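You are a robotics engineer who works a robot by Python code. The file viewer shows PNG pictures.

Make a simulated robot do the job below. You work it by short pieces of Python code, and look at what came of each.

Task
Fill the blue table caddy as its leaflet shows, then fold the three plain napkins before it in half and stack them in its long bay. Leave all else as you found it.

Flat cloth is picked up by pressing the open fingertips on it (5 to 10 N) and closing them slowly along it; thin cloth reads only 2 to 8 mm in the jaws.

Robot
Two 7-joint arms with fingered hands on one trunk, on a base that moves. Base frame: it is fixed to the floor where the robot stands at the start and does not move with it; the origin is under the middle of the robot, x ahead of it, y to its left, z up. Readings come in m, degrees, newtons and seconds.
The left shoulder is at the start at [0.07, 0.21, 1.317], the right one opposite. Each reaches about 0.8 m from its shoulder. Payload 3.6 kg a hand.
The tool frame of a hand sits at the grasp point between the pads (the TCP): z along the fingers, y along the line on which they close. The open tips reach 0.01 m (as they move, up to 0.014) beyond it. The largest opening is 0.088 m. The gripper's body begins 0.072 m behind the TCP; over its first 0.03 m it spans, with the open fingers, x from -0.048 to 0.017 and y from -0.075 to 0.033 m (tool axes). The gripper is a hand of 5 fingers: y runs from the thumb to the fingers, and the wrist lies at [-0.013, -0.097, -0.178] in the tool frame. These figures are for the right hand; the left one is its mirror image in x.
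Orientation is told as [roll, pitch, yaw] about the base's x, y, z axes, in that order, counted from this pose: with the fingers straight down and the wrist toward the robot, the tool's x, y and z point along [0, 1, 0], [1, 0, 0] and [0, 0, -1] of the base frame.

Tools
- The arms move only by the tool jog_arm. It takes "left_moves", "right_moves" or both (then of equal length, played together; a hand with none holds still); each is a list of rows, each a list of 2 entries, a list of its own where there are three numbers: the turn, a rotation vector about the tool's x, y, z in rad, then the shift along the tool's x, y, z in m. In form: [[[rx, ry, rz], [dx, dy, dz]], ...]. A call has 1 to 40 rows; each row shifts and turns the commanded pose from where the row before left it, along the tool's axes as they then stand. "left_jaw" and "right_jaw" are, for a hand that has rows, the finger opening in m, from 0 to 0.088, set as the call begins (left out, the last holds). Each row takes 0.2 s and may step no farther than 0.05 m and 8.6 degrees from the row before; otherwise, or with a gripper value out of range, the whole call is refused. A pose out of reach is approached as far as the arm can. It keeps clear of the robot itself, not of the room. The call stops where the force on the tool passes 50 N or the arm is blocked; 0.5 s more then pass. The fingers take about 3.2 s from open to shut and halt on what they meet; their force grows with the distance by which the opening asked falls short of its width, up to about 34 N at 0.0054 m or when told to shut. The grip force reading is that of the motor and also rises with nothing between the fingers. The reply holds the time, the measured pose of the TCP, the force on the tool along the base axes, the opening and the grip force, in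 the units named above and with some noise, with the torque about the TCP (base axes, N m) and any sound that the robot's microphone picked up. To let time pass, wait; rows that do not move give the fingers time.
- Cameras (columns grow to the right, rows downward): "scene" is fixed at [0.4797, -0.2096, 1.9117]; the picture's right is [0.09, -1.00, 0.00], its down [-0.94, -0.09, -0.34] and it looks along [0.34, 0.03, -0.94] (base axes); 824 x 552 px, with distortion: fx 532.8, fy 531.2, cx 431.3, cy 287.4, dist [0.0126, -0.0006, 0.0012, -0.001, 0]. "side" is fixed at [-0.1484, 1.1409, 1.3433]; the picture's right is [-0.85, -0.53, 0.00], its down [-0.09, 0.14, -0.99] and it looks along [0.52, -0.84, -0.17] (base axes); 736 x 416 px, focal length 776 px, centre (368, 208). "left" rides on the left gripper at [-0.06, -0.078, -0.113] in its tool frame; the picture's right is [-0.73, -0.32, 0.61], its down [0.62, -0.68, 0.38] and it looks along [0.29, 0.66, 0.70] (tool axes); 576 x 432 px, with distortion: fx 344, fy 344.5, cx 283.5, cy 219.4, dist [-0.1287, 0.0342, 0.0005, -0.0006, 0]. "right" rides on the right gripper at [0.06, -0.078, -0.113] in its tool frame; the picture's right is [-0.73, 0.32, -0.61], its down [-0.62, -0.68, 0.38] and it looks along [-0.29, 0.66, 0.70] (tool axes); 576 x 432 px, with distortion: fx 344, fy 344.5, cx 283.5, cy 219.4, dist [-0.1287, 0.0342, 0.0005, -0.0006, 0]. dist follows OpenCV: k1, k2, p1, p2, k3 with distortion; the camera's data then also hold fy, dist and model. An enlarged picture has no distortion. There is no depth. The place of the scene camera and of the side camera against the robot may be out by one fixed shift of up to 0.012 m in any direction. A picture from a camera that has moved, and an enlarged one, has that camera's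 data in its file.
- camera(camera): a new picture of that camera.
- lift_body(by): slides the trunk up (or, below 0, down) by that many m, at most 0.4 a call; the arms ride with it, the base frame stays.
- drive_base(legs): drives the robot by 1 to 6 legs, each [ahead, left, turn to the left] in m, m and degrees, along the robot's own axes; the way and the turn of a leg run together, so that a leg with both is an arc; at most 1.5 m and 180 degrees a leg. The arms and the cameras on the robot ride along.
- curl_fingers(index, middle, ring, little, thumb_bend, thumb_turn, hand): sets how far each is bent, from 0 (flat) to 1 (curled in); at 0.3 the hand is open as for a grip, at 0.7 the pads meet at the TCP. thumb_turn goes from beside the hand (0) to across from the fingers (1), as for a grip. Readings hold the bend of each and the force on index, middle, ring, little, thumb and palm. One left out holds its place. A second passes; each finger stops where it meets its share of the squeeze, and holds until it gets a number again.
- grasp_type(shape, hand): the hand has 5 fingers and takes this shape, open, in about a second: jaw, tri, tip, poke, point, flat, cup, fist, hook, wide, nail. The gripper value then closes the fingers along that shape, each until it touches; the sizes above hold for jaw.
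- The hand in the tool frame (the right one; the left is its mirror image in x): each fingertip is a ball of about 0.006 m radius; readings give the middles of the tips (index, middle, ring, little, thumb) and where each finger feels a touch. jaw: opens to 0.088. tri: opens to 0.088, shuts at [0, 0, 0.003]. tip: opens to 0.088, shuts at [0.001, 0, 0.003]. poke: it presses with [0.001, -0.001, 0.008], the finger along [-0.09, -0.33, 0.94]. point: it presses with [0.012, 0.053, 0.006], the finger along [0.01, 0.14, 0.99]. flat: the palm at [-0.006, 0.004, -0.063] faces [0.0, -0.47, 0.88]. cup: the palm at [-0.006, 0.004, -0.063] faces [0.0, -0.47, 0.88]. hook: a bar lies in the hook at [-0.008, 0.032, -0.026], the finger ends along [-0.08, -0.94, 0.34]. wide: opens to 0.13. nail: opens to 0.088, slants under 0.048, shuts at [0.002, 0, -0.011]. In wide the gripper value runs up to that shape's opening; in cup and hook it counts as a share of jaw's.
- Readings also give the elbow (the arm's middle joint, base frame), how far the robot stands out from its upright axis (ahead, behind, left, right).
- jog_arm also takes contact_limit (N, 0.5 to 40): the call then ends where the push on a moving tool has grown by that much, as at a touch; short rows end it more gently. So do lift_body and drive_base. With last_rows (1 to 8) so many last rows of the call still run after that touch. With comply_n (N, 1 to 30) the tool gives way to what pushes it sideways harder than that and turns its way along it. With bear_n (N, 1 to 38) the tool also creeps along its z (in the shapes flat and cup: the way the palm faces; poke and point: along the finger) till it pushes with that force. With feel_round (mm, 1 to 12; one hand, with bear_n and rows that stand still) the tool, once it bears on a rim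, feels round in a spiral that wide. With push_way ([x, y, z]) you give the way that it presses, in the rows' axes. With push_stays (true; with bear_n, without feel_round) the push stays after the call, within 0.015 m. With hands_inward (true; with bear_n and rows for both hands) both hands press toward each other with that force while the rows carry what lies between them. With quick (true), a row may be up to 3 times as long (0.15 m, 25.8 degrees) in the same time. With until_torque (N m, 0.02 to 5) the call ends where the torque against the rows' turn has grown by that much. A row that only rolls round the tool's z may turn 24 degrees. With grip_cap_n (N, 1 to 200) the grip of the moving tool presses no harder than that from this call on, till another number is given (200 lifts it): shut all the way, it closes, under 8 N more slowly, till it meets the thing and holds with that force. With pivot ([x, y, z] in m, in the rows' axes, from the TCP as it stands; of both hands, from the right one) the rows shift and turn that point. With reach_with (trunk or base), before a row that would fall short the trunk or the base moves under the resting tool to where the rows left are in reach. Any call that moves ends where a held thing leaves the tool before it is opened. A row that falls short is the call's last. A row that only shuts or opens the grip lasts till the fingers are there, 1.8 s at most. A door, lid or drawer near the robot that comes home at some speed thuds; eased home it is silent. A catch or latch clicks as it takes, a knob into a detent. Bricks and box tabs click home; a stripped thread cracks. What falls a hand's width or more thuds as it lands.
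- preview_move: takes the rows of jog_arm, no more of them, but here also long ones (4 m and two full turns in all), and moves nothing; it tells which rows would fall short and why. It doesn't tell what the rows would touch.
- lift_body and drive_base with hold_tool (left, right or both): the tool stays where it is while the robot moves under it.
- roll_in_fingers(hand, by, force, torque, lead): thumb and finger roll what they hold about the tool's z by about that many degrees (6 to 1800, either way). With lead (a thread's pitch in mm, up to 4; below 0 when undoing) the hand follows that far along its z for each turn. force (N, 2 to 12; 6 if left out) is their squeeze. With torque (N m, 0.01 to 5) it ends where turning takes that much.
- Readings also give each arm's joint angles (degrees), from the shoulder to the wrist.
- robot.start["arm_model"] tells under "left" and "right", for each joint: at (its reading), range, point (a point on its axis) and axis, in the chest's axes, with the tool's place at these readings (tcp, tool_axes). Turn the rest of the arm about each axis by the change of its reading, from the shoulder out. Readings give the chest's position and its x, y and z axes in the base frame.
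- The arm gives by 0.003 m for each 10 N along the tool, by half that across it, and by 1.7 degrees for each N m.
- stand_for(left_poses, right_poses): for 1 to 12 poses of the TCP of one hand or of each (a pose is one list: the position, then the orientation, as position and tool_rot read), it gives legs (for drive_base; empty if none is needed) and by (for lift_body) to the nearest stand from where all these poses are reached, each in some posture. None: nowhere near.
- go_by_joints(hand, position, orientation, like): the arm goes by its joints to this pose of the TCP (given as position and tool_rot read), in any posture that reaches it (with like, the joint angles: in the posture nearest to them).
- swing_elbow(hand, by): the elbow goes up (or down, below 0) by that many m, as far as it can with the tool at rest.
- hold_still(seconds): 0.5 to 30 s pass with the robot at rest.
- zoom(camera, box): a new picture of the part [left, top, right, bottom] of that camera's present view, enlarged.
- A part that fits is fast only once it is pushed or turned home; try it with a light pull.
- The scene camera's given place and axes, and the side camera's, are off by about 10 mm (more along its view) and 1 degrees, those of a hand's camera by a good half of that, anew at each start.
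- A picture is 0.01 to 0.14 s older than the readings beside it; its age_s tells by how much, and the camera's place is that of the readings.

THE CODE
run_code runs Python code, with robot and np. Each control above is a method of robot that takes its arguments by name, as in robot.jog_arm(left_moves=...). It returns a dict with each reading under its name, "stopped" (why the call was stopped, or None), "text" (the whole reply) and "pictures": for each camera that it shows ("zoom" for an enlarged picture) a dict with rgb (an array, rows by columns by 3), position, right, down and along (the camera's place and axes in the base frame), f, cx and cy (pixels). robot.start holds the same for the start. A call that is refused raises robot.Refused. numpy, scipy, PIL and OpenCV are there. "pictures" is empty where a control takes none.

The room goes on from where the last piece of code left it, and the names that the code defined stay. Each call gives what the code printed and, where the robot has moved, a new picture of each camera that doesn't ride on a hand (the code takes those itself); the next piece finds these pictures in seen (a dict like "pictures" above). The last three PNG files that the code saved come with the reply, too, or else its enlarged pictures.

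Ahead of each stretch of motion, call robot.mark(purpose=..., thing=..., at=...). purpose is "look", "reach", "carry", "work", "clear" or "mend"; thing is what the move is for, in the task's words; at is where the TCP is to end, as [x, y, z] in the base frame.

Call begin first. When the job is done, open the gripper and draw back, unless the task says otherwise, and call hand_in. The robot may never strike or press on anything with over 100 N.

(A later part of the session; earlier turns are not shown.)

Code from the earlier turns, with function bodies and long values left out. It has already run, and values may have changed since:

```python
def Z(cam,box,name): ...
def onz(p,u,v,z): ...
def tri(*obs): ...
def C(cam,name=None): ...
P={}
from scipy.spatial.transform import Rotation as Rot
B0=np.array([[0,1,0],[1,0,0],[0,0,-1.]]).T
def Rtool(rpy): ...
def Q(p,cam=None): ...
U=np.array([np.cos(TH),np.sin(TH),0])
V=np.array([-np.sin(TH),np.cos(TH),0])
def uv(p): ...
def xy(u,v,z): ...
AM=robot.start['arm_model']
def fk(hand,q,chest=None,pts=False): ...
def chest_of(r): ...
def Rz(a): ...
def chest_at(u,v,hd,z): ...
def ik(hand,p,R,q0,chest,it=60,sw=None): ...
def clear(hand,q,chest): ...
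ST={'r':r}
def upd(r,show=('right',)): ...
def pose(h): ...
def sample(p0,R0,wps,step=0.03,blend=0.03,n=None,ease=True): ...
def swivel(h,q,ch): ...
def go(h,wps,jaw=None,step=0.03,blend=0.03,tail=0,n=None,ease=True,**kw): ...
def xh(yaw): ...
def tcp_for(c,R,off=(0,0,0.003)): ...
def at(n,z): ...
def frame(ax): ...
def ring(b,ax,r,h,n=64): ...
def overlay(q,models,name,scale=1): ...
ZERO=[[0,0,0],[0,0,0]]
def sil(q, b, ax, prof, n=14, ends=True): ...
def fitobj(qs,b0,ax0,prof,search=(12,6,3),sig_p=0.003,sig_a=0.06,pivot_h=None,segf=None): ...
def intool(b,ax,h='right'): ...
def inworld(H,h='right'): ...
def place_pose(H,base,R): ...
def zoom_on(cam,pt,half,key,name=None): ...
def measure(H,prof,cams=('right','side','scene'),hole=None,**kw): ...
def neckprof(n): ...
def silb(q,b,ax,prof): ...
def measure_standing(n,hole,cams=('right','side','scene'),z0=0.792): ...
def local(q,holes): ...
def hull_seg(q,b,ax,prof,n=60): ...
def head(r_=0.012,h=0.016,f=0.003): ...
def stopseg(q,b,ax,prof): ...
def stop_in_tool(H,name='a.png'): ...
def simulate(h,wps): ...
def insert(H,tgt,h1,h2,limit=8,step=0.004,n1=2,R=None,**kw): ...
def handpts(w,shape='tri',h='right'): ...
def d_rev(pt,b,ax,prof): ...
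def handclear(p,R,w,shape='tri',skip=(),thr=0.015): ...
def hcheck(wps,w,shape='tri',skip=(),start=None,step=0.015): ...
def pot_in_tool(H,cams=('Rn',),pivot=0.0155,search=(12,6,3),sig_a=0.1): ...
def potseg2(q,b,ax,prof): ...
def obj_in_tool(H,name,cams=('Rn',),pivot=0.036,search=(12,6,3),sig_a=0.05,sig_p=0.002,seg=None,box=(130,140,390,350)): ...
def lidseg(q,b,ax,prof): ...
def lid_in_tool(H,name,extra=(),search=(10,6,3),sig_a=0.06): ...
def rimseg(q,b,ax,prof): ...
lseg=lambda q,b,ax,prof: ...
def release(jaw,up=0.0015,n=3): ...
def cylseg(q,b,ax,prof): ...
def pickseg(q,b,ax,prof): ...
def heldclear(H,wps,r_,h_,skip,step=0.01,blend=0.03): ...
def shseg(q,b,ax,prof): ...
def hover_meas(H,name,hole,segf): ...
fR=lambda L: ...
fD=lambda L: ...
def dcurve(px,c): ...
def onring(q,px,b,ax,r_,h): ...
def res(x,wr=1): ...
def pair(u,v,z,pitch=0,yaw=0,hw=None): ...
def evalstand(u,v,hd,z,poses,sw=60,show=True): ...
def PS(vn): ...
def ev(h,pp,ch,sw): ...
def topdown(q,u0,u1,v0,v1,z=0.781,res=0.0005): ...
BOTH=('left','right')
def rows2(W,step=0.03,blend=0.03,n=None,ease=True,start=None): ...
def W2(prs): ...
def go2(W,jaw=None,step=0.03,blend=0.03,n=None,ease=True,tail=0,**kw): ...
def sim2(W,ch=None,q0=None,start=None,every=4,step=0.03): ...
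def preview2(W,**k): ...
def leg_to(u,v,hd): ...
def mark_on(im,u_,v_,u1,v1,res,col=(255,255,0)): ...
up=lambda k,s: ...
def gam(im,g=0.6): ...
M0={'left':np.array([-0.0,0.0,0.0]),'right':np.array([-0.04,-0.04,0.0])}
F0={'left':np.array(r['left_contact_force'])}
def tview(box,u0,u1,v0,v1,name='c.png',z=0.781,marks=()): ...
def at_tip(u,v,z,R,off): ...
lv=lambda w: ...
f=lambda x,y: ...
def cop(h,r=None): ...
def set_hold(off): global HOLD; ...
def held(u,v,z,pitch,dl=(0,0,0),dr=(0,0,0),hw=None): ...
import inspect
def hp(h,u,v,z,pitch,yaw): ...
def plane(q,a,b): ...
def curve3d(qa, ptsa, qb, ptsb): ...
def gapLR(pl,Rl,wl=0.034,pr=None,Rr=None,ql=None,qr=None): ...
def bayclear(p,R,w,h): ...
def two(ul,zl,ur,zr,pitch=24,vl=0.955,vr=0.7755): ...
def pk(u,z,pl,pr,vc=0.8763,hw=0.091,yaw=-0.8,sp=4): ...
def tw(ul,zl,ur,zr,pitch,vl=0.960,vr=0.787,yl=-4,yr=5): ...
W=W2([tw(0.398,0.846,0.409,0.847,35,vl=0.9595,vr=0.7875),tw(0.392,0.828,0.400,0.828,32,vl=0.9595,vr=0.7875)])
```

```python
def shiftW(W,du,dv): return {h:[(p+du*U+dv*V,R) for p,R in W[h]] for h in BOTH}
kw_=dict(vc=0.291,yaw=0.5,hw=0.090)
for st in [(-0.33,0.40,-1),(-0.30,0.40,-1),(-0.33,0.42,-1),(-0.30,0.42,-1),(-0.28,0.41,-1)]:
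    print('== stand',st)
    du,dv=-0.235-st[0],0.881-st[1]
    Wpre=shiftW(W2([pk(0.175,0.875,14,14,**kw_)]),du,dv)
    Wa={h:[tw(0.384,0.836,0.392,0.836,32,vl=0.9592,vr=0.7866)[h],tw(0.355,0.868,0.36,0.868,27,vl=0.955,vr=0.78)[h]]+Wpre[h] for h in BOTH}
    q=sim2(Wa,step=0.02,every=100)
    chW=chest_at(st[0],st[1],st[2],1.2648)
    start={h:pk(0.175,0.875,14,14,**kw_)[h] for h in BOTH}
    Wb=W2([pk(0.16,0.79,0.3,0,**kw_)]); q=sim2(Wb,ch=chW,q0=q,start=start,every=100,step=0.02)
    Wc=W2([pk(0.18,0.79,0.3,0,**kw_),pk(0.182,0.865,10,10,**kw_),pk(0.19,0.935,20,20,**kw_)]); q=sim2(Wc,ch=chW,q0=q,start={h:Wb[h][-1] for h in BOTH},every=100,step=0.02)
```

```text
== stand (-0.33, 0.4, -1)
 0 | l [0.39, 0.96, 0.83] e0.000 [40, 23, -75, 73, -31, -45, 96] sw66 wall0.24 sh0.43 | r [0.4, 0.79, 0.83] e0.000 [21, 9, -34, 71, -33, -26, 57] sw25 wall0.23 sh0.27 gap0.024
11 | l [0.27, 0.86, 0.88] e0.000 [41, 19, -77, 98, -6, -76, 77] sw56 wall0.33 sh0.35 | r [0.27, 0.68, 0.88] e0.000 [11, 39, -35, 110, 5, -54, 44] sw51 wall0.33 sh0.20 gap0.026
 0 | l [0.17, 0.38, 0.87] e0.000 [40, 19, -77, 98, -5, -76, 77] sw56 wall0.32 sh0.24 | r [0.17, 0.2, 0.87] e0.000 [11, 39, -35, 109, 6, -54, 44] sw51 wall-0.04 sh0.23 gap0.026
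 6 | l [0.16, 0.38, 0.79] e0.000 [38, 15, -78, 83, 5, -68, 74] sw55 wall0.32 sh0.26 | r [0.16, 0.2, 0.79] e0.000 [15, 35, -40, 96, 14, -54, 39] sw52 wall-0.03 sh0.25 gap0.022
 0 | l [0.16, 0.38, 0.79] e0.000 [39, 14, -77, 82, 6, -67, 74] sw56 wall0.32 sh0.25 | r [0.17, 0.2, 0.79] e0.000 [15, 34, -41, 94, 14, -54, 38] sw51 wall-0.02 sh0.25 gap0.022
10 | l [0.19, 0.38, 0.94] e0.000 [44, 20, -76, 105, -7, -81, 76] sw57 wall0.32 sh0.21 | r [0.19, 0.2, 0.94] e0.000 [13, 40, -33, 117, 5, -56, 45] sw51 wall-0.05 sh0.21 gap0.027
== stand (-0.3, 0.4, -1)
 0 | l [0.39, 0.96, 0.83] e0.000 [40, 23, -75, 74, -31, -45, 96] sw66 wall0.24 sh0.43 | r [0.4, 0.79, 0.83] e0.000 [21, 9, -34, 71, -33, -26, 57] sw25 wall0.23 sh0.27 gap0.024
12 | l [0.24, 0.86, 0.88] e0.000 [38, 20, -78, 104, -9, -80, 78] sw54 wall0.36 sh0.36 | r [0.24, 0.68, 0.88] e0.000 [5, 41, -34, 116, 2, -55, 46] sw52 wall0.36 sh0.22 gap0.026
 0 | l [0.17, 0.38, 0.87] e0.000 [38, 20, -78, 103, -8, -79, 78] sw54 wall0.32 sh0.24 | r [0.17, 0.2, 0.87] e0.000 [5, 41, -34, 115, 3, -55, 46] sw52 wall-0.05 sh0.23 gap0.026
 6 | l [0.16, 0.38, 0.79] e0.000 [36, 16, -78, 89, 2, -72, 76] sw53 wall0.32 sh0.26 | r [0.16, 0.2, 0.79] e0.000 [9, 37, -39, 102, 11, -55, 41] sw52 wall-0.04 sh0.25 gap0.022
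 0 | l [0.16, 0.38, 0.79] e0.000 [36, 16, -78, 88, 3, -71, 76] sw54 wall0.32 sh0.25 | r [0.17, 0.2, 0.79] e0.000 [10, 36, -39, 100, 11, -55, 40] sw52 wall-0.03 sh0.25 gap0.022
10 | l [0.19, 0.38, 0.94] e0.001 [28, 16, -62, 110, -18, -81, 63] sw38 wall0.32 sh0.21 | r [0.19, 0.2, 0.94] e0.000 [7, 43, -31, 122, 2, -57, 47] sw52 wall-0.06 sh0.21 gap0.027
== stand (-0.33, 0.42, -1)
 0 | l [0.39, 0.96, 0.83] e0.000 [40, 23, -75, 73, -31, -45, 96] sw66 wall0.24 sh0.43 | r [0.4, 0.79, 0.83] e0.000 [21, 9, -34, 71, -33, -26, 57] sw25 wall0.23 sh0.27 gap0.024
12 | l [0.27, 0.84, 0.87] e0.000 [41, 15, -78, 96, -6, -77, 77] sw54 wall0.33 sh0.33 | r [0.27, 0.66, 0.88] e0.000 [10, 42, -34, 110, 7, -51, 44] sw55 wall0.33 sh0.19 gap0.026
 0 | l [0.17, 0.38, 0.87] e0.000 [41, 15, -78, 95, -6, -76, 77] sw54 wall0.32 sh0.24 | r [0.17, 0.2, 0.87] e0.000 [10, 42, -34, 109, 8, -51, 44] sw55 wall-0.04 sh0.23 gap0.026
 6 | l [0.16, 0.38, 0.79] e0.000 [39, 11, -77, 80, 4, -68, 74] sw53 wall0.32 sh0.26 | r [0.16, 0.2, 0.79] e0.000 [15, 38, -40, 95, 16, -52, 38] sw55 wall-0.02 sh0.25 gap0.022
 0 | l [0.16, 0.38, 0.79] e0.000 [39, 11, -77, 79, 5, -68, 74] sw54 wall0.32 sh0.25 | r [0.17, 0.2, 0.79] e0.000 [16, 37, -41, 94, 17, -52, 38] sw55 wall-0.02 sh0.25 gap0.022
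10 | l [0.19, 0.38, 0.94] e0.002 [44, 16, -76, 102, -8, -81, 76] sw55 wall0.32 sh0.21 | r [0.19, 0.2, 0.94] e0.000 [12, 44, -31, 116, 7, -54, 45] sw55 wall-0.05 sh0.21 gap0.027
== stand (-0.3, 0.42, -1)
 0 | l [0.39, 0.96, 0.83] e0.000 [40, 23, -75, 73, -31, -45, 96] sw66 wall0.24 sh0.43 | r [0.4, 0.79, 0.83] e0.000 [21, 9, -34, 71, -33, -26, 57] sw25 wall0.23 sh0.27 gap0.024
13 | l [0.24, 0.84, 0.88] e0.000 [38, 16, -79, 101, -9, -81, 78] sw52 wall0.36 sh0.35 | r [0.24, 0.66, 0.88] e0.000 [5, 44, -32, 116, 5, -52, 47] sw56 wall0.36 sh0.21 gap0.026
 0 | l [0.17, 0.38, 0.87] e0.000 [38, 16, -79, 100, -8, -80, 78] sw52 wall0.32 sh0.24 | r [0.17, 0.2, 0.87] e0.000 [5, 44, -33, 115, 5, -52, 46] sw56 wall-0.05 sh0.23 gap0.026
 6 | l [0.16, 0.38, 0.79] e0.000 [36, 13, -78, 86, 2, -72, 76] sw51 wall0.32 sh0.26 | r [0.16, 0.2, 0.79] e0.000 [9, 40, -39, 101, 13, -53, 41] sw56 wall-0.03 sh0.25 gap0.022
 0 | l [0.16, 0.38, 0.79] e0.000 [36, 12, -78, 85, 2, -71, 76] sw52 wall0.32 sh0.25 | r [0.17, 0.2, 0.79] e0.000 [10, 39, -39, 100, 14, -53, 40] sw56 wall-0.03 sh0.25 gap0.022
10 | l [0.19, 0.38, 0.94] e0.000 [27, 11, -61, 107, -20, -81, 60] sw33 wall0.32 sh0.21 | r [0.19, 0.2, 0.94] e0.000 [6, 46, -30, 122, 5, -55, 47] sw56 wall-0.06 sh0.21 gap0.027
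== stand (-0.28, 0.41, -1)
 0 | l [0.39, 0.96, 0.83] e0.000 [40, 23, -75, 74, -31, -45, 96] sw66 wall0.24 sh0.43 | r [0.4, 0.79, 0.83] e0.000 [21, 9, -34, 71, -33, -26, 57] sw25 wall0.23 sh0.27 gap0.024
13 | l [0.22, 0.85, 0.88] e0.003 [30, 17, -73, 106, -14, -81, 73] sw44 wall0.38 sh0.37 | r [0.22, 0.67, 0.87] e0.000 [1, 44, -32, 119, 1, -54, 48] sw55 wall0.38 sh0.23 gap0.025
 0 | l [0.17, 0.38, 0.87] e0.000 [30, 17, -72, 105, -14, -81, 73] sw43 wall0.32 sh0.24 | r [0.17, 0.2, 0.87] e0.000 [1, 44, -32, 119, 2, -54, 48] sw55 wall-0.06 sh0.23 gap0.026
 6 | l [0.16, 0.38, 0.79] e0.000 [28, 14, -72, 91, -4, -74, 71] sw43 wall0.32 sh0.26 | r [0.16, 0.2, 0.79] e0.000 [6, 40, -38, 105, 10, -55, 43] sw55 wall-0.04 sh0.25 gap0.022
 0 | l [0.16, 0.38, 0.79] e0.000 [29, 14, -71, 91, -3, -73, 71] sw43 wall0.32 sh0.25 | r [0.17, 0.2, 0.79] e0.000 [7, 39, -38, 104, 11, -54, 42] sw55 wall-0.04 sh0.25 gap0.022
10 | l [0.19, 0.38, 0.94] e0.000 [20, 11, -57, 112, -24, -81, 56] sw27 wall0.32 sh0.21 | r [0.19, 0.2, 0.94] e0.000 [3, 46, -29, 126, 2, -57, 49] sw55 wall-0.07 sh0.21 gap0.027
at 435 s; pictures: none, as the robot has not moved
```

```python
chB=chest_of(ST['r'])
def toB(p,R,chW,chB=chB):
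    T=chB[1]@chW[1].T
    return chB[0]+T@(p-chW[0]),T@R
def trial(st,swl=None,swr=None):
    chW=chest_at(st[0],st[1],st[2],chB[0][2])
    pre=pk(0.175,0.875,14,14,**kw_)
    out={}
    for h,sw in (('left',swl),('right',swr)):
        q=np.array(ST['r'][h+'_joint angles']); p0,R0=pose(h)
        for p,R in sample(p0,R0,[toB(*pre[h],chW)],0.04,ease=False): q,e=ik(h,p,R,q,chB)
        if sw is not None: q,e=ik(h,*pre[h],q,chW,sw=sw)
        em=0;j6=0;wall=9;sws=swivel(h,q,chW); j7=0
        path=[pk(0.16,0.79,0.3,0,**kw_)[h],pk(0.18,0.79,0.3,0,**kw_)[h],pk(0.182,0.865,10,10,**kw_)[h],pk(0.19,0.935,20,20,**kw_)[h]]
        for p,R in [pre[h]]+sample(*pre[h],path,0.04,ease=False):
            q,e=ik(h,p,R,q,chW); em=max(em,e); j6=max(j6,abs(q[5])); j7=max(j7,abs(q[6])); wall=min(wall,clear(h,q,chW)['wall'][0])
        out[h]=(round(em,4),round(j6),round(j7),round(float(wall),3),round(sws),round(q[3]))
    return out
for hd in (-1,-12,-22,-32):
    for u_ in (-0.26,-0.32):
        for v_ in (0.42,0.48,0.54,0.60):
            if abs(np.degrees(np.arctan2(0.291-v_,0.16-u_))-hd)>20: continue
            print((u_,v_,hd),trial((u_,v_,hd)))
```

```text
(-0.26, 0.42, -1) {'left': (np.float64(0.0008), 81, 65, 0.316, 32, 114), 'right': (np.float64(0.0), 55, 52, -0.072, 59, 129)}
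(-0.32, 0.42, -1) {'left': (np.float64(0.006), 81, 77, 0.316, 52, 104), 'right': (np.float64(0.0), 54, 48, -0.056, 57, 118)}
(-0.26, 0.42, -12) {'left': (np.float64(0.0001), 81, 61, 0.316, 21, 121), 'right': (np.float64(0.0), 56, 43, -0.049, 50, 122)}
(-0.26, 0.48, -12) {'left': (np.float64(0.0001), 81, 59, 0.316, 12, 112), 'right': (np.float64(0.0), 48, 45, -0.03, 64, 120)}
(-0.26, 0.54, -12) {'left': (np.float64(0.0001), 81, 62, 0.316, 9, 100), 'right': (np.float64(0.0), 39, 46, -0.001, 76, 115)}
(-0.32, 0.42, -12) {'left': (np.float64(0.0073), 81, 75, 0.316, 51, 113), 'right': (np.float64(0.0), 54, 40, -0.035, 50, 110)}
(-0.32, 0.48, -12) {'left': (np.float64(0.0017), 81, 69, 0.316, 38, 104), 'right': (np.float64(0.0), 46, 40, -0.015, 61, 108)}
(-0.32, 0.54, -12) {'left': (np.float64(0.0013), 81, 71, 0.316, 35, 92), 'right': (np.float64(0.0), 38, 39, 0.015, 72, 103)}
(-0.26, 0.42, -22) {'left': (np.float64(0.0001), 81, 60, 0.316, 18, 128), 'right': (np.float64(0.0), 55, 37, -0.029, 46, 114)}
(-0.26, 0.48, -22) {'left': (np.float64(0.0001), 81, 58, 0.316, 7, 119), 'right': (np.float64(0.0), 48, 37, -0.011, 57, 112)}
(-0.26, 0.54, -22) {'left': (np.float64(0.0001), 81, 59, 0.316, 3, 108), 'right': (np.float64(0.0), 40, 36, 0.017, 69, 108)}
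(-0.26, 0.6, -22) {'left': (np.float64(0.0001), 81, 64, 0.316, 2, 95), 'right': (np.float64(0.0), 31, 32, 0.053, 80, 101)}
(-0.32, 0.42, -22) {'left': (np.float64(0.0032), 81, 68, 0.316, 45, 121), 'right': (np.float64(0.0), 52, 35, -0.016, 46, 101)}
(-0.32, 0.48, -22) {'left': (np.float64(0.0002), 81, 62, 0.316, 26, 112), 'right': (np.float64(0.0), 45, 34, 0.004, 57, 99)}
(-0.32, 0.54, -22) {'left': (np.float64(0.0001), 81, 63, 0.316, 20, 101), 'right': (np.float64(0.0), 37, 32, 0.031, 67, 95)}
(-0.32, 0.6, -22) {'left': (np.float64(0.0002), 81, 69, 0.316, 22, 88), 'right': (np.float64(0.0001), 28, 28, 0.066, 79, 88)}
(-0.26, 0.42, -32) {'left': (np.float64(0.0001), 81, 63, 0.316, 18, 135), 'right': (np.float64(0.0), 53, 33, -0.011, 44, 106)}
(-0.26, 0.48, -32) {'left': (np.float64(0.0001), 81, 58, 0.316, 5, 126), 'right': (np.float64(0.0001), 47, 32, 0.008, 55, 104)}
(-0.26, 0.54, -32) {'left': (np.float64(0.0001), 81, 58, 0.316, -1, 116), 'right': (np.float64(0.0001), 38, 30, 0.034, 66, 99)}
(-0.26, 0.6, -32) {'left': (np.float64(0.0001), 81, 61, 0.316, -4, 104), 'right': (np.float64(0.0), 29, 26, 0.068, 78, 92)}
(-0.32, 0.42, -32) {'left': (np.float64(0.0008), 81, 67, 0.316, 41, 128), 'right': (np.float64(0.0), 48, 31, 0.003, 45, 92)}
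(-0.32, 0.48, -32) {'left': (np.float64(0.0001), 81, 60, 0.316, 20, 120), 'right': (np.float64(0.0001), 42, 30, 0.022, 55, 89)}
(-0.32, 0.54, -32) {'left': (np.float64(0.0001), 81, 60, 0.316, 12, 110), 'right': (np.float64(0.0001), 34, 28, 0.049, 67, 84)}
(-0.32, 0.6, -32) {'left': (np.float64(0.0001), 81, 63, 0.316, 10, 98), 'right': (np.float64(0.0001), 27, 24, 0.082, 81, 77)}
at 435 s; pictures: none, as the robot has not moved
```

```python
for st in [(-0.33,0.40,-1),(-0.33,0.42,-1),(-0.30,0.40,-1),(-0.33,0.40,5),(-0.30,0.38,-1),(-0.33,0.38,-1),(-0.33,0.42,-8)]:
    for swl,swr in ((65,20),(90,12)):
        print(st,swl,swr,trial(st,swl,swr))
print(AM['right']['range'])
```

```text
(-0.33, 0.4, -1) 65 20 {'left': (np.float64(0.0009), 81, 85, 0.316, 65, 105), 'right': (np.float64(0.0), 60, 13, 0.052, 20, 117)}
(-0.33, 0.4, -1) 90 12 {'left': (np.float64(0.0), 80, 105, 0.316, 90, 105), 'right': (np.float64(0.0), 60, 5, 0.084, 12, 117)}
(-0.33, 0.42, -1) 65 20 {'left': (np.float64(0.0067), 81, 86, 0.316, 65, 102), 'right': (np.float64(0.0), 59, 9, 0.07, 20, 116)}
(-0.33, 0.42, -1) 90 12 {'left': (np.float64(0.0), 81, 105, 0.316, 90, 102), 'right': (np.float64(0.0), 60, 1, 0.102, 12, 116)}
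(-0.3, 0.4, -1) 65 20 {'left': (np.float64(0.0241), 81, 88, 0.315, 65, 110), 'right': (np.float64(0.0), 60, 13, 0.049, 20, 122)}
(-0.3, 0.4, -1) 90 12 {'left': (np.float64(0.0135), 81, 118, 0.316, 90, 110), 'right': (np.float64(0.0), 61, 5, 0.083, 12, 122)}
(-0.33, 0.4, 5) 65 20 {'left': (np.float64(0.0001), 78, 83, 0.316, 65, 99), 'right': (np.float64(0.0), 60, 11, 0.058, 20, 121)}
(-0.33, 0.4, 5) 90 12 {'left': (np.float64(0.0), 77, 103, 0.316, 90, 99), 'right': (np.float64(0.0), 61, 3, 0.091, 12, 121)}
(-0.3, 0.38, -1) 65 20 {'left': (np.float64(0.0184), 81, 86, 0.316, 65, 113), 'right': (np.float64(0.0), 61, 18, 0.03, 20, 122)}
(-0.3, 0.38, -1) 90 12 {'left': (np.float64(0.0148), 81, 113, 0.316, 90, 113), 'right': (np.float64(0.0), 61, 9, 0.063, 12, 122)}
(-0.33, 0.38, -1) 65 20 {'left': (np.float64(0.0), 80, 83, 0.316, 65, 107), 'right': (np.float64(0.0), 60, 17, 0.034, 20, 117)}
(-0.33, 0.38, -1) 90 12 {'left': (np.float64(0.0), 79, 104, 0.316, 90, 107), 'right': (np.float64(0.0), 61, 9, 0.066, 12, 117)}
(-0.33, 0.42, -8) 65 20 {'left': (np.float64(0.0249), 81, 88, 0.315, 65, 108), 'right': (np.float64(0.0), 58, 10, 0.065, 20, 111)}
(-0.33, 0.42, -8) 90 12 {'left': (np.float64(0.0125), 81, 116, 0.316, 90, 108), 'right': (np.float64(0.0), 60, 2, 0.097, 12, 111)}
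[[-66.0, 170.0], [-23.0, 147.0], [-147.0, 147.0], [2.0, 144.0], [-164.0, 164.0], [-81.0, 81.0], [-172.0, 172.0]]
at 435 s; pictures: none, as the robot has not moved
```

```python
stW=(-0.35,0.41,-0.9); print(trial(stW,None,15))
kv=dict(vl=0.9592,vr=0.7866)
W=W2([tw(0.386,0.836,0.393,0.837,32,**kv),tw(0.362,0.864,0.366,0.866,28,**kv),tw(0.335,0.885,0.335,0.885,22,vl=0.952,vr=0.772)])
rows,pts=rows2(W,0.013,0.015)
print([[bayclear(p_,R_,0.025,h)[0] for p_,R_ in pts[h]] for h in BOTH])
r=go2(W,step=0.013,blend=0.015)
tview([150,100,320,214],0.33,0.57,0.69,1.05,'a.png',z=0.80); C('left','b.png'); C('right','c.png')
```

```text
{'left': (np.float64(0.0), 78, 76, 0.316, 55, 99), 'right': (np.float64(0.0), 59, 6, 0.081, 15, 112)}
[[0.008, 0.01, 0.0171, 0.0263, 0.0359, 0.0458, 0.0564, 0.064, 0.0673], [0.0134, 0.0149, 0.0194, 0.0284, 0.0378, 0.0467, 0.0566, 0.0641, 0.0673]]
left uvz [0.3355 0.9525 0.8847] rot [-0.1, -21.9, -11.9] F [0.1, 0.8, -1.4] w 0.0255 g 0.1 q [43.8, 31.9, -76.4, 97.3, -8.3, -60.5, 80.5] elbow [0.033 1.225 1.071]
right uvz [0.336  0.7723 0.885 ] rot [0.0, -21.8, -2.9] F [0.0, 0.9, 0.5] w 0.025 g 0.1 q [18.4, 20.4, -38.2, 97.8, -9.4, -51.5, 43.7] elbow [-0.059  0.578  0.993]
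["left joints allow a turn about the tool's z of: [350.0, -30.0]", "right joints allow a turn about the tool's z of: [60.0, -60.0]"]
   left err mm [ 0.5  0.5 -0.3] deg 0.3 sw 68
   right err mm [1.  0.3 0. ] deg 0.3 sw 34
   chest [-0.2351  0.881   1.2644]
at 438 s; pictures: scene, side, a.png, b.png, c.png
```

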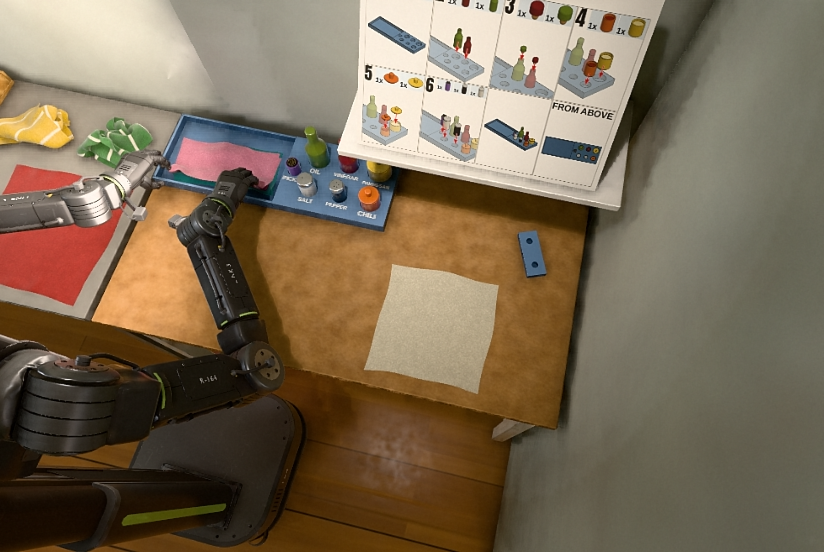

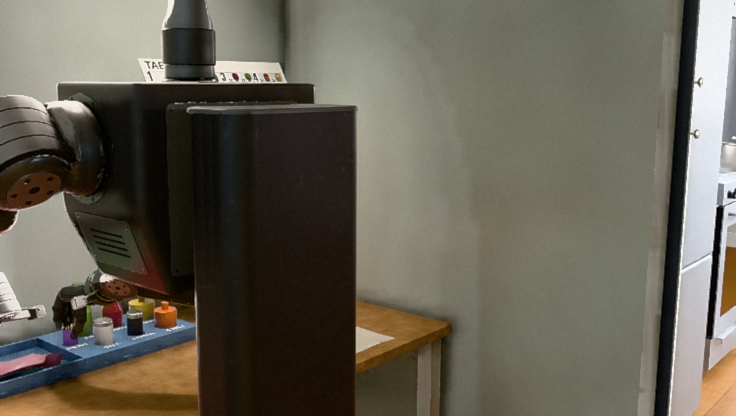

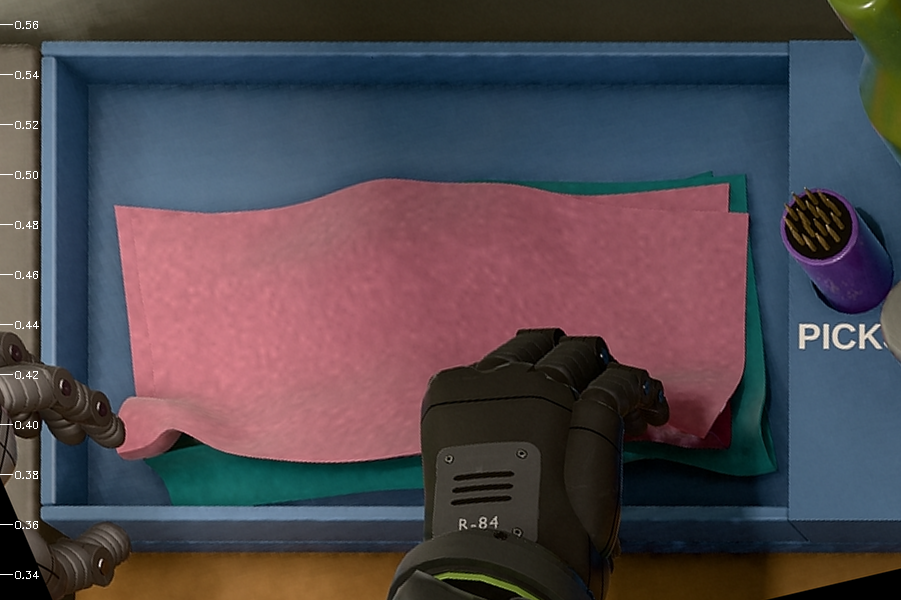

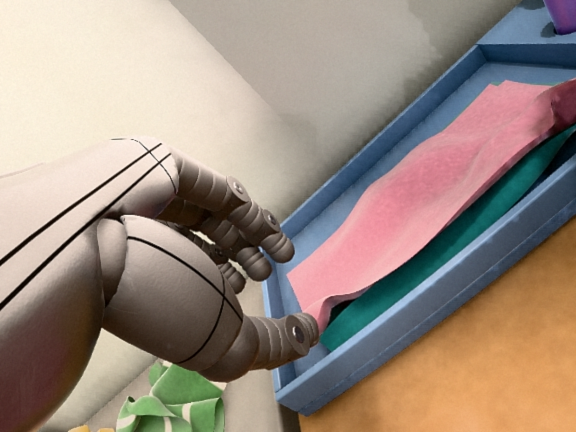

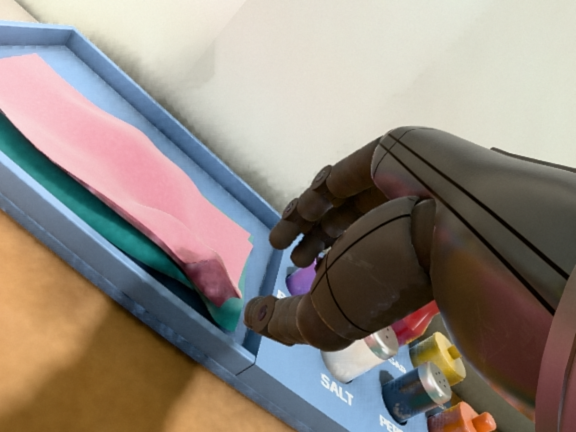

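```python
chB=chest_of(ST['r']); chW=chest_at(*stW,chB[0][2])
pre=pk(0.175,0.883,14,14,**kw_)
pB={h:toB(*pre[h],chW,chB) for h in BOTH}
p,R=pB['right']; q,e=ik('right',p,R,ST['r']['right_joint angles'],chB); q,e=ik('right',p,R,q,chB,sw=14)
rot=Rot.from_matrix(R@B0.T).as_euler('xyz',degrees=True); print(uv(p),q.round(),e,rot,np.abs(Rtool(rot)-R).max())
q0=np.array(ST['r']['right_joint angles'])
for t in np.linspace(0,1,6):
    tt,Rt=fk('right',q0+(q-q0)*t,chB)[:2]; print(uv(tt))
robot.mark(purpose='reach',thing='white napkin',at=xy(0.161,0.201,0.79).tolist())
r=upd(robot.go_by_joints(hand='right',position=p.tolist(),orientation=rot.tolist(),like=q.tolist()))
print('sw',swivel('right',r['right_joint angles'],chest_of(r)),r['stands out'])
r=go('left',[pB['left']],jaw=0.042,step=0.025)
print(r['stands out'],leg_to(*stW))
```

```text
[0.2894 0.6712 0.8816] [  3.  11.  -6. 107.   9. -58.   4.] 1.952993860262388e-06 [  0.0087 -13.8507  -3.2929] 1.821794694001344e-05
[0.334  0.7733 0.8862]
[0.3295 0.7584 0.8891]
[0.3232 0.7404 0.89  ]
[0.3146 0.7196 0.8889]
[0.3035 0.6964 0.886 ]
[0.2894 0.6712 0.8816]
right uvz [0.289  0.671  0.8823] rot [-0.1, -14.0, -3.0] F [0.1, 0.8, 0.1] w 0.025 g 0.1 q [2.4, 11.5, -6.0, 108.1, 8.6, -57.9, 4.5] elbow [-0.132  0.611  0.965]
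sw 14.47336987536595 [0.61, 0.27, 0.42, 0.33]
left uvz [0.2876 0.8513 0.8819] rot [0.2, -14.0, -11.2] F [0.4, 0.5, -1.0] w 0.0415 g 0.2 q [44.2, 16.7, -78.2, 94.9, -3.2, -75.4, 77.7] elbow [0.051 1.147 1.052]
["left joints allow a turn about the tool's z of: [70.0, -10.0]"]
  err mm [-0.5  0.1  0.3] deg 0.3 sw 58 shelf (np.float64(0.33), 'cam') chest z 1.2646
[0.58, 0.27, 0.33, 0.33] [-0.10453781892746171, -0.47244582268286917, 0.0]
at 441 s; pictures: scene, side
```

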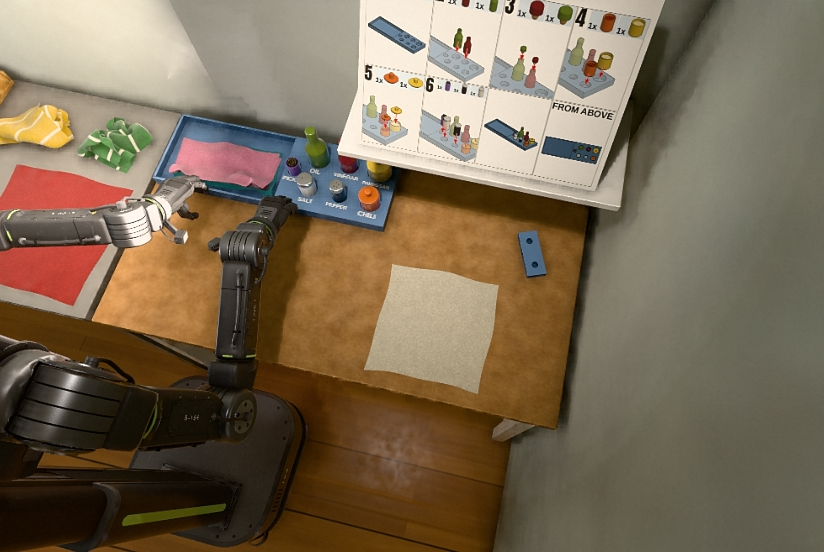

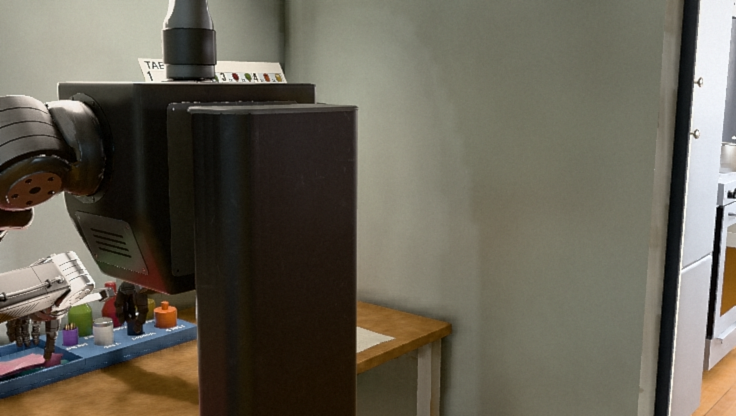

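```python
r=upd(robot.drive_base(legs=[leg_to(*stW)]),BOTH)
print(r['robot x, y, heading'],uv(chest_of(r)[0]))
tview([150,100,320,214],0.33,0.57,0.69,1.05,'a.png',z=0.80); Z('side',[0,300,160,390],'b.png'); C('left','c.png')
```

```text
left uvz [0.1746 0.3766 0.8824] rot [0.4, -14.0, -11.3] F [0.0, 0.4, -0.5] w 0.0415 g 0.0 q [44.2, 16.8, -78.1, 94.9, -3.1, -75.3, 77.7] elbow [-0.062  0.675  1.052]
right uvz [0.1762 0.196  0.882 ] rot [0.0, -14.0, -3.1] F [-0.4, 0.5, -0.3] w 0.025 g 0.1 q [2.6, 11.4, -6.1, 108.0, 8.3, -58.0, 4.6] elbow [-0.243  0.139  0.965]
[0.3048, -0.0028, -8.6] [-0.3492  0.4039  1.2646]
at 444 s; pictures: scene, side, a.png, b.png, c.png
```

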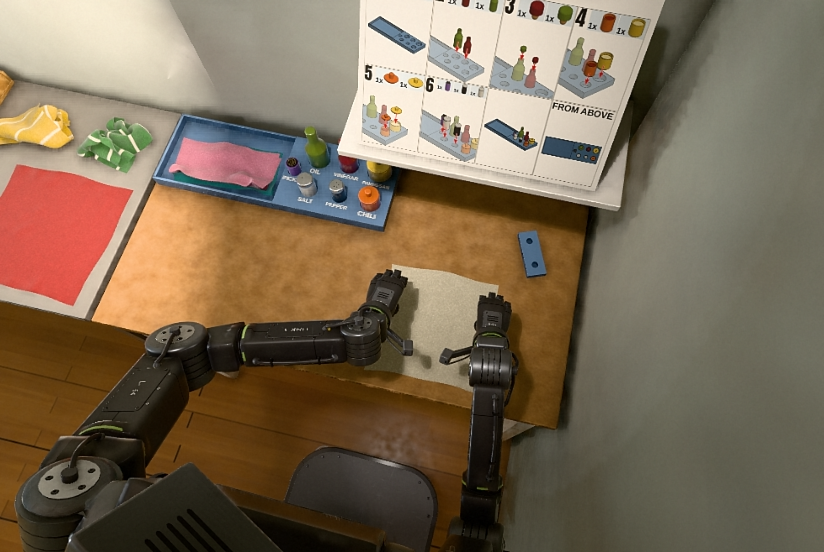

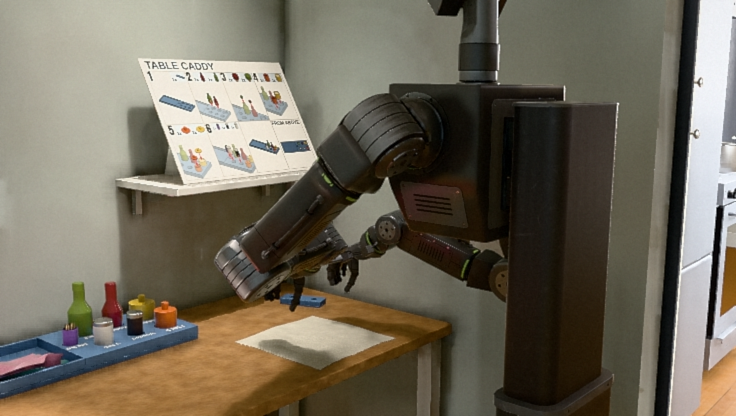

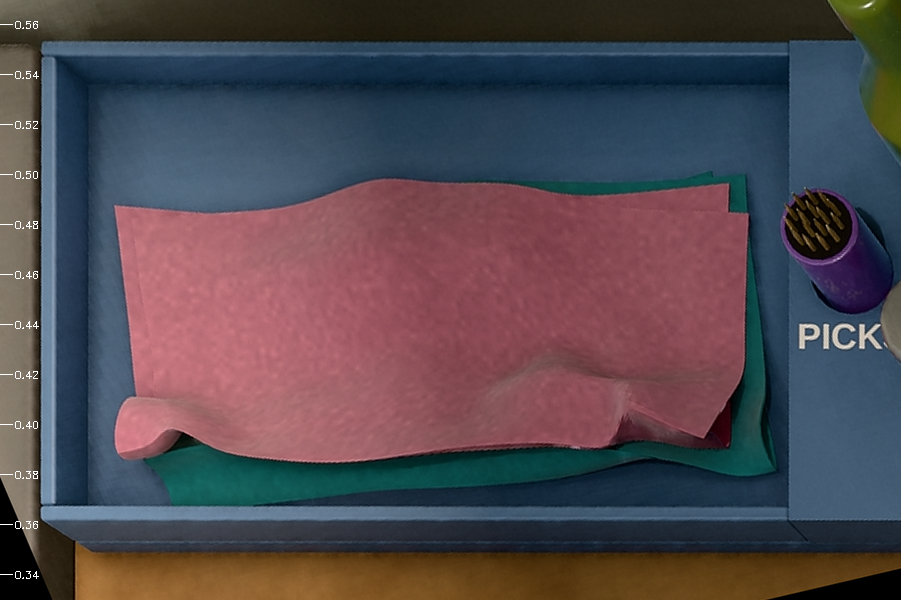

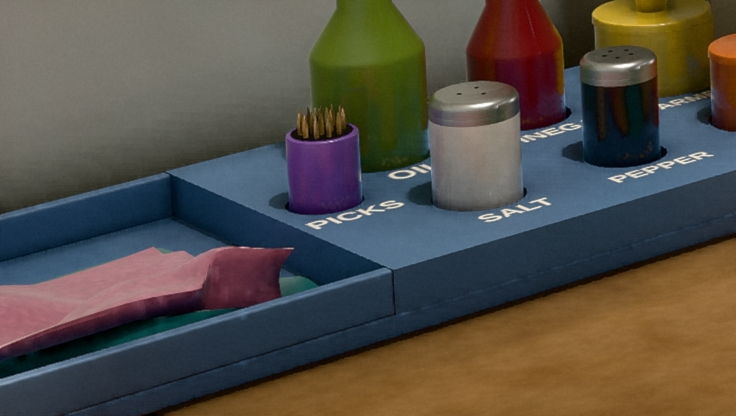

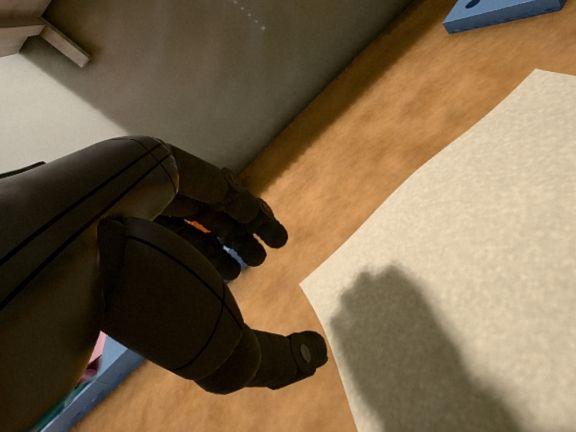

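```python
P['S6']=Z('scene',[236,160,296,200],'a.png'); P['D6']=Z('side',[0,340,80,385],'b.png')
P['R4']=C('right','c.png'); P['L4']=C('left')
print('FL',uv(onz(Q('L4'),300,285,0.782)),'FR',uv(onz(Q('L4'),535,69,0.782)))
```

```text
FL [0.282  0.4224 0.782 ] FR [0.2882 0.1726 0.782 ]
at 444 s; pictures: a.png, b.png, c.png
```

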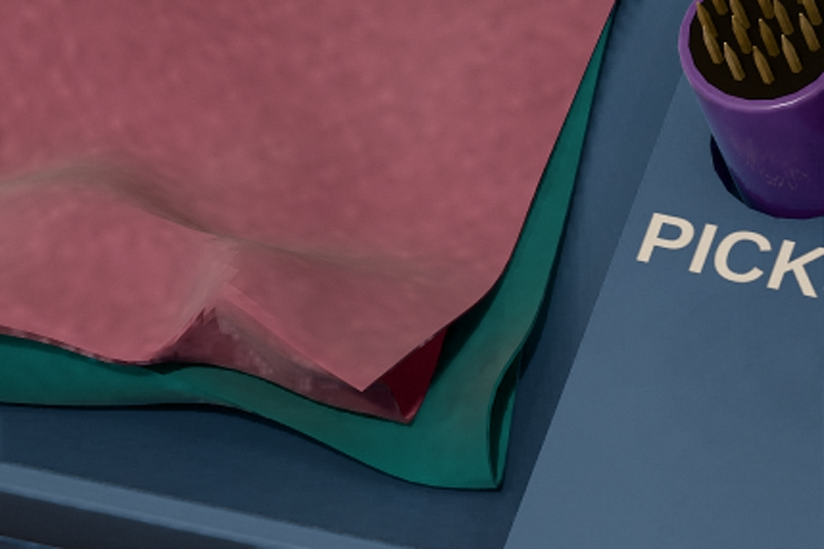

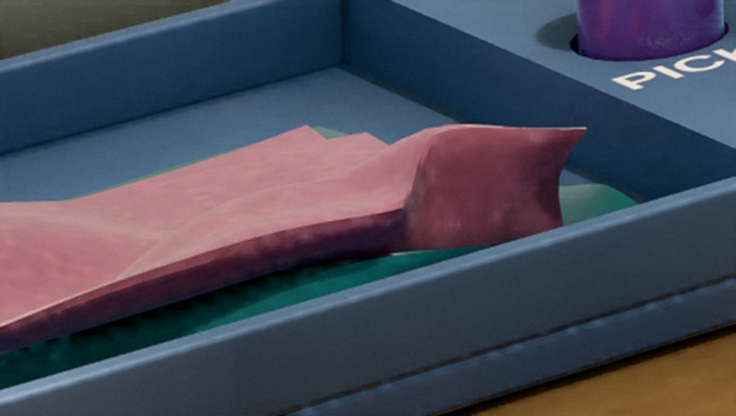

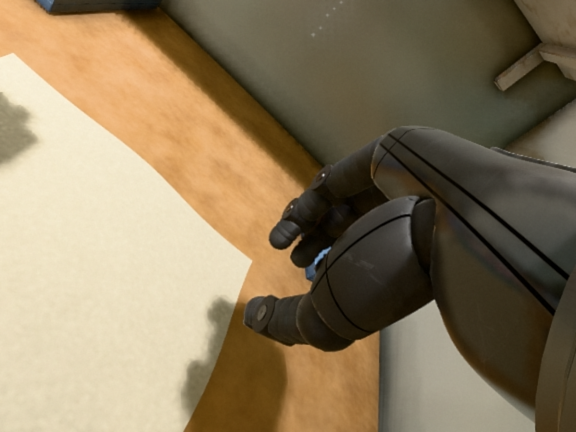

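```python
print('pink roll top',uv(tri((Q('S6'),362,389),(Q('D6'),587,128))[0]))
W=W2([pk(0.162,0.825,4,4,**kw_),pk(0.1595,0.796,0.5,0.1,**kw_)])
sim2(W,step=0.018,every=100)
r=go2(W,jaw=0.042,step=0.016,blend=0.02,tail=2)
for h in BOTH: F0[h]=np.array(r[h+'_contact_force']); M0[h]=np.array(r[h+'_moment'])
r=upd(robot.jog_arm(left_moves=[ZERO]*7,right_moves=[ZERO]*7,bear_n=8),BOTH)
for h in BOTH:
    cop(h); p,R=pose(h); print(h,[np.round(uv(p+R@np.array(t)),4).tolist() for t in r[h+'_fingertips']])
tview([345,245,525,410],0.0,0.32,0.12,0.47,'a.png',z=0.782); C('left','b.png'); C('right','c.png')
```

```text
pink roll top [0.384  0.7577 0.8223]
 0 | l [0.17, 0.38, 0.88] e0.000 [44, 16, -78, 94, -2, -75, 77] sw58 wall0.31 sh0.23 | r [0.18, 0.2, 0.88] e0.000 [3, 11, -6, 107, 8, -58, 4] sw14 wall0.08 sh0.23 gap0.026
 6 | l [0.16, 0.38, 0.8] e0.000 [42, 13, -78, 80, 8, -66, 74] sw58 wall0.32 sh0.25 | r [0.16, 0.2, 0.8] e0.000 [6, 10, -9, 93, 8, -60, 4] sw14 wall0.09 sh0.25 gap0.022
left uvz [0.1591 0.3835 0.7956] rot [-0.2, -0.5, -11.1] F [0.5, -0.1, -0.1] w 0.0415 g 0.1 q [41.3, 13.2, -78.3, 80.4, 7.2, -66.8, 74.1] elbow [-0.07   0.657  1.04 ]
right uvz [0.1616 0.2036 0.7962] rot [-0.1, -0.2, -3.2] F [0.4, 0.2, 0.7] w 0.04 g 0.0 q [6.0, 12.7, -11.5, 93.4, 9.0, -59.6, 7.5] elbow [-0.226  0.135  0.969]
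["left joints allow a turn about the tool's z of: [60.0, -20.0]", "right joints allow a turn about the tool's z of: [50.0, -120.0]"]
   left err mm [ 0.3  2.5 -0.4] deg 0.2 sw 57
   right err mm [1.3 2.6 0.2] deg 0.1 sw 18
   chest [-0.3477  0.4088  1.2646]
left uvz [0.1598 0.3826 0.7904] rot [-0.3, -0.3, -11.2] F [1.0, 1.2, 9.2] w 0.042 g 0.0 q [41.2, 12.4, -78.2, 78.5, 7.4, -65.5, 73.7] elbow [-0.071  0.654  1.039]
right uvz [0.1613 0.2036 0.7899] rot [-0.2, -0.3, -3.2] F [0.4, -1.7, 6.7] w 0.0423 g 0.0 q [6.1, 12.5, -11.6, 91.9, 8.8, -58.2, 7.4] elbow [-0.225  0.136  0.969]
["left joints allow a turn about the tool's z of: [60.0, -20.0]", "right joints allow a turn about the tool's z of: [50.0, -110.0]"]
left F tool [ 1.3  0.3 -9.3] M tool [ 0.108 -0.021 -0.021] cop y mm raw -12 no-side-force -7
left [[0.1868, 0.3753, 0.7879], [0.186, 0.3901, 0.7873], [0.1879, 0.4039, 0.7912], [0.1915, 0.4164, 0.8003], [0.132, 0.3839, 0.7879]]
right F tool [-1.9  0.1 -6. ] M tool [-0.049  0.013 -0.01 ] cop y mm raw 8 no-side-force 11
right [[0.1876, 0.2116, 0.7866], [0.1895, 0.1966, 0.7873], [0.19, 0.183, 0.7902], [0.1931, 0.1702, 0.8004], [0.134, 0.2011, 0.7882]]
at 448 s; pictures: scene, side, a.png, b.png, c.png
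```

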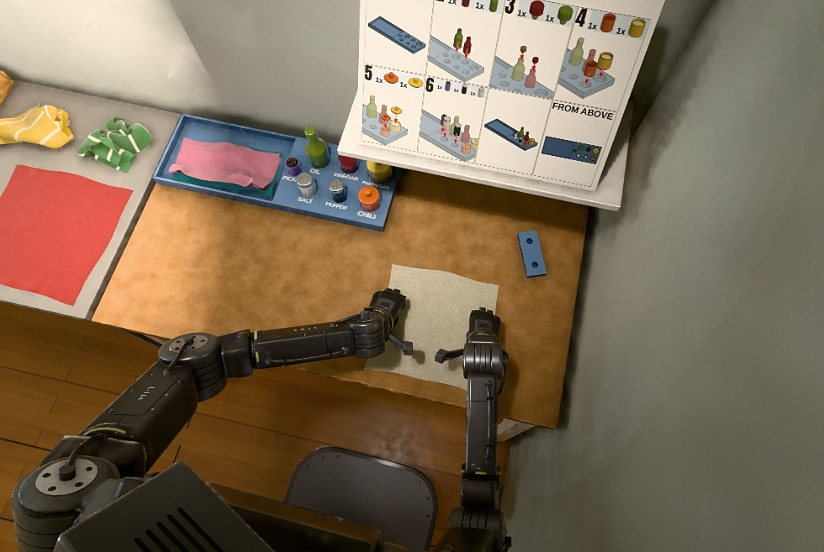

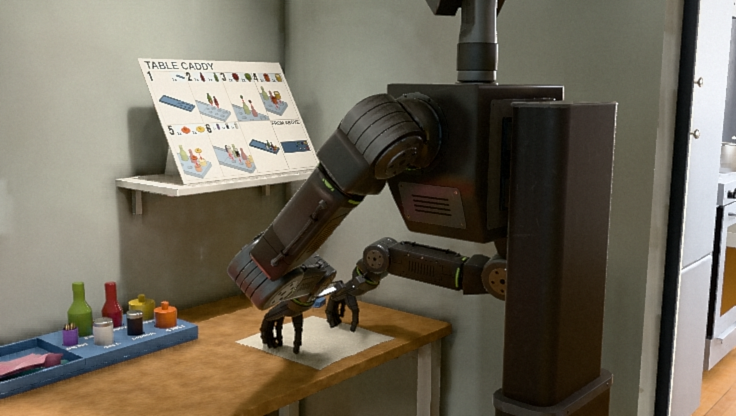

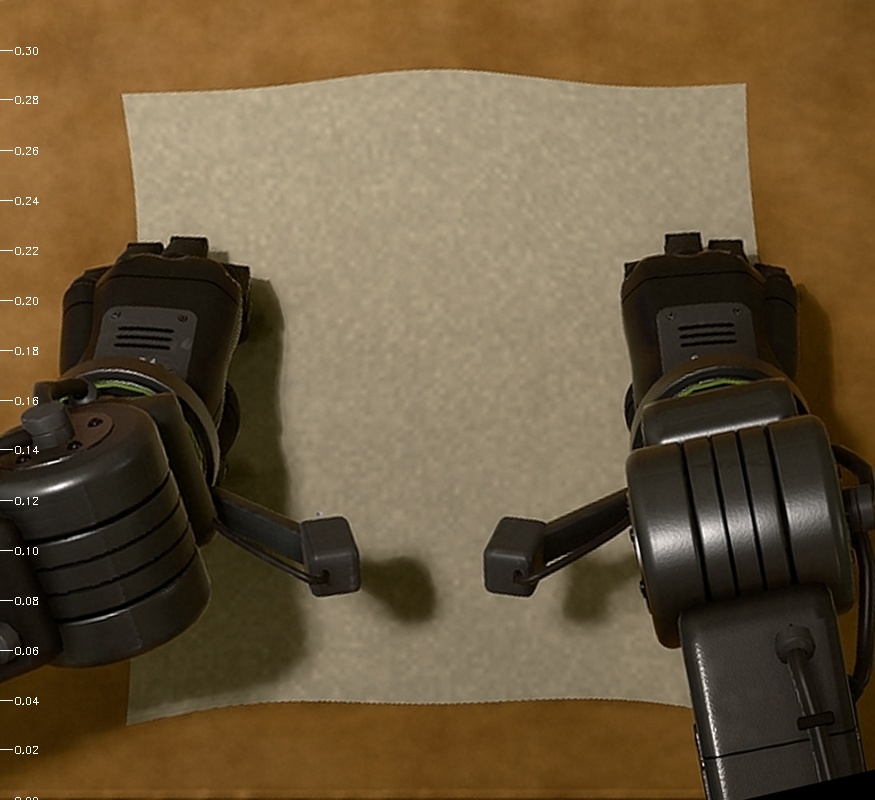

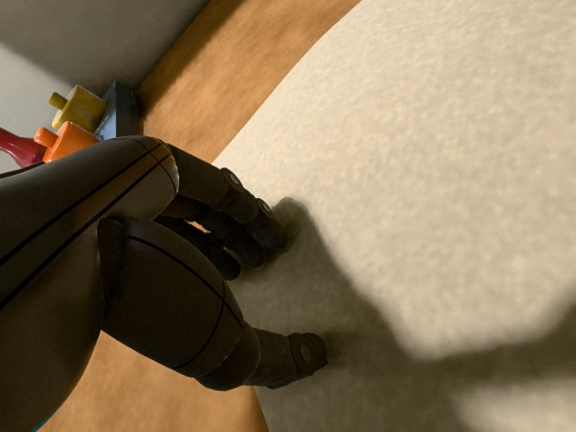

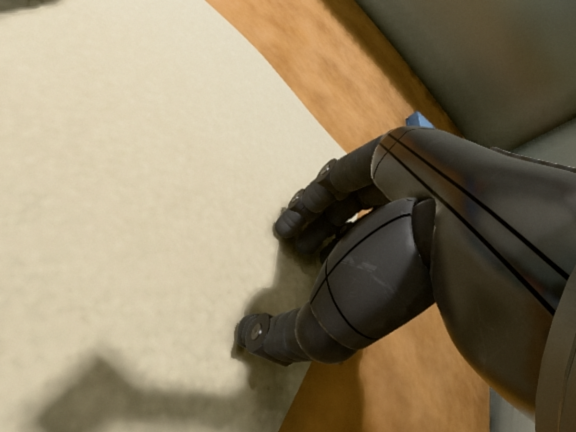

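```python
robot.mark(purpose='work',thing='white napkin',at=xy(0.18,0.204,0.79).tolist())
def closerows(dp): return [[[-np.radians(dp/2) if i<2 else 0,0,0],[0,0.0024,0]] for i in range(8)]+[ZERO]*3
r=upd(robot.jog_arm(left_moves=closerows(0.2),right_moves=closerows(0.55),left_jaw=0.0,right_jaw=0.0,bear_n=8,grip_cap_n=15),BOTH)
for h in BOTH: print(h,r[h+'_fingertips'])
tview([345,245,525,410],0.0,0.32,0.12,0.47,'a.png',z=0.782); Z('left',[170,170,437,370],'b.png'); Z('right',[140,170,407,370],'c.png')
```

```text
left uvz [0.178  0.3812 0.7885] rot [-0.2, -0.8, -11.3] F [-1.9, -1.0, 4.0] w 0.0043 g 14.5 q [42.3, 10.6, -77.5, 73.7, 7.9, -62.7, 72.4] elbow [-0.066  0.643  1.042]
right uvz [0.1798 0.2061 0.7889] rot [-0.1, -0.8, -3.1] F [-2.7, 1.5, 5.8] w 0.0 g 15.1 q [9.4, 11.7, -12.0, 87.6, 9.0, -56.8, 6.9] elbow [-0.209  0.141  0.972]
["left joints allow a turn about the tool's z of: [50.0, -30.0]", "right joints allow a turn about the tool's z of: [50.0, -100.0]"]
left [[-0.0048, -0.0054, 0.0011], [0.0084, 0.0088, 0.0018], [0.023, -0.0011, 0.001], [0.036, 0.0005, -0.0095], [0.0021, -0.0083, 0.0]]
right [[0.0041, -0.0032, 0.0006], [-0.0087, -0.0047, 0.0015], [-0.0222, -0.0017, 0.0004], [-0.0358, 0.0003, -0.0106], [0.0004, -0.0101, 0.001]]
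at 451 s; pictures: scene, side, a.png, b.png, c.png
```

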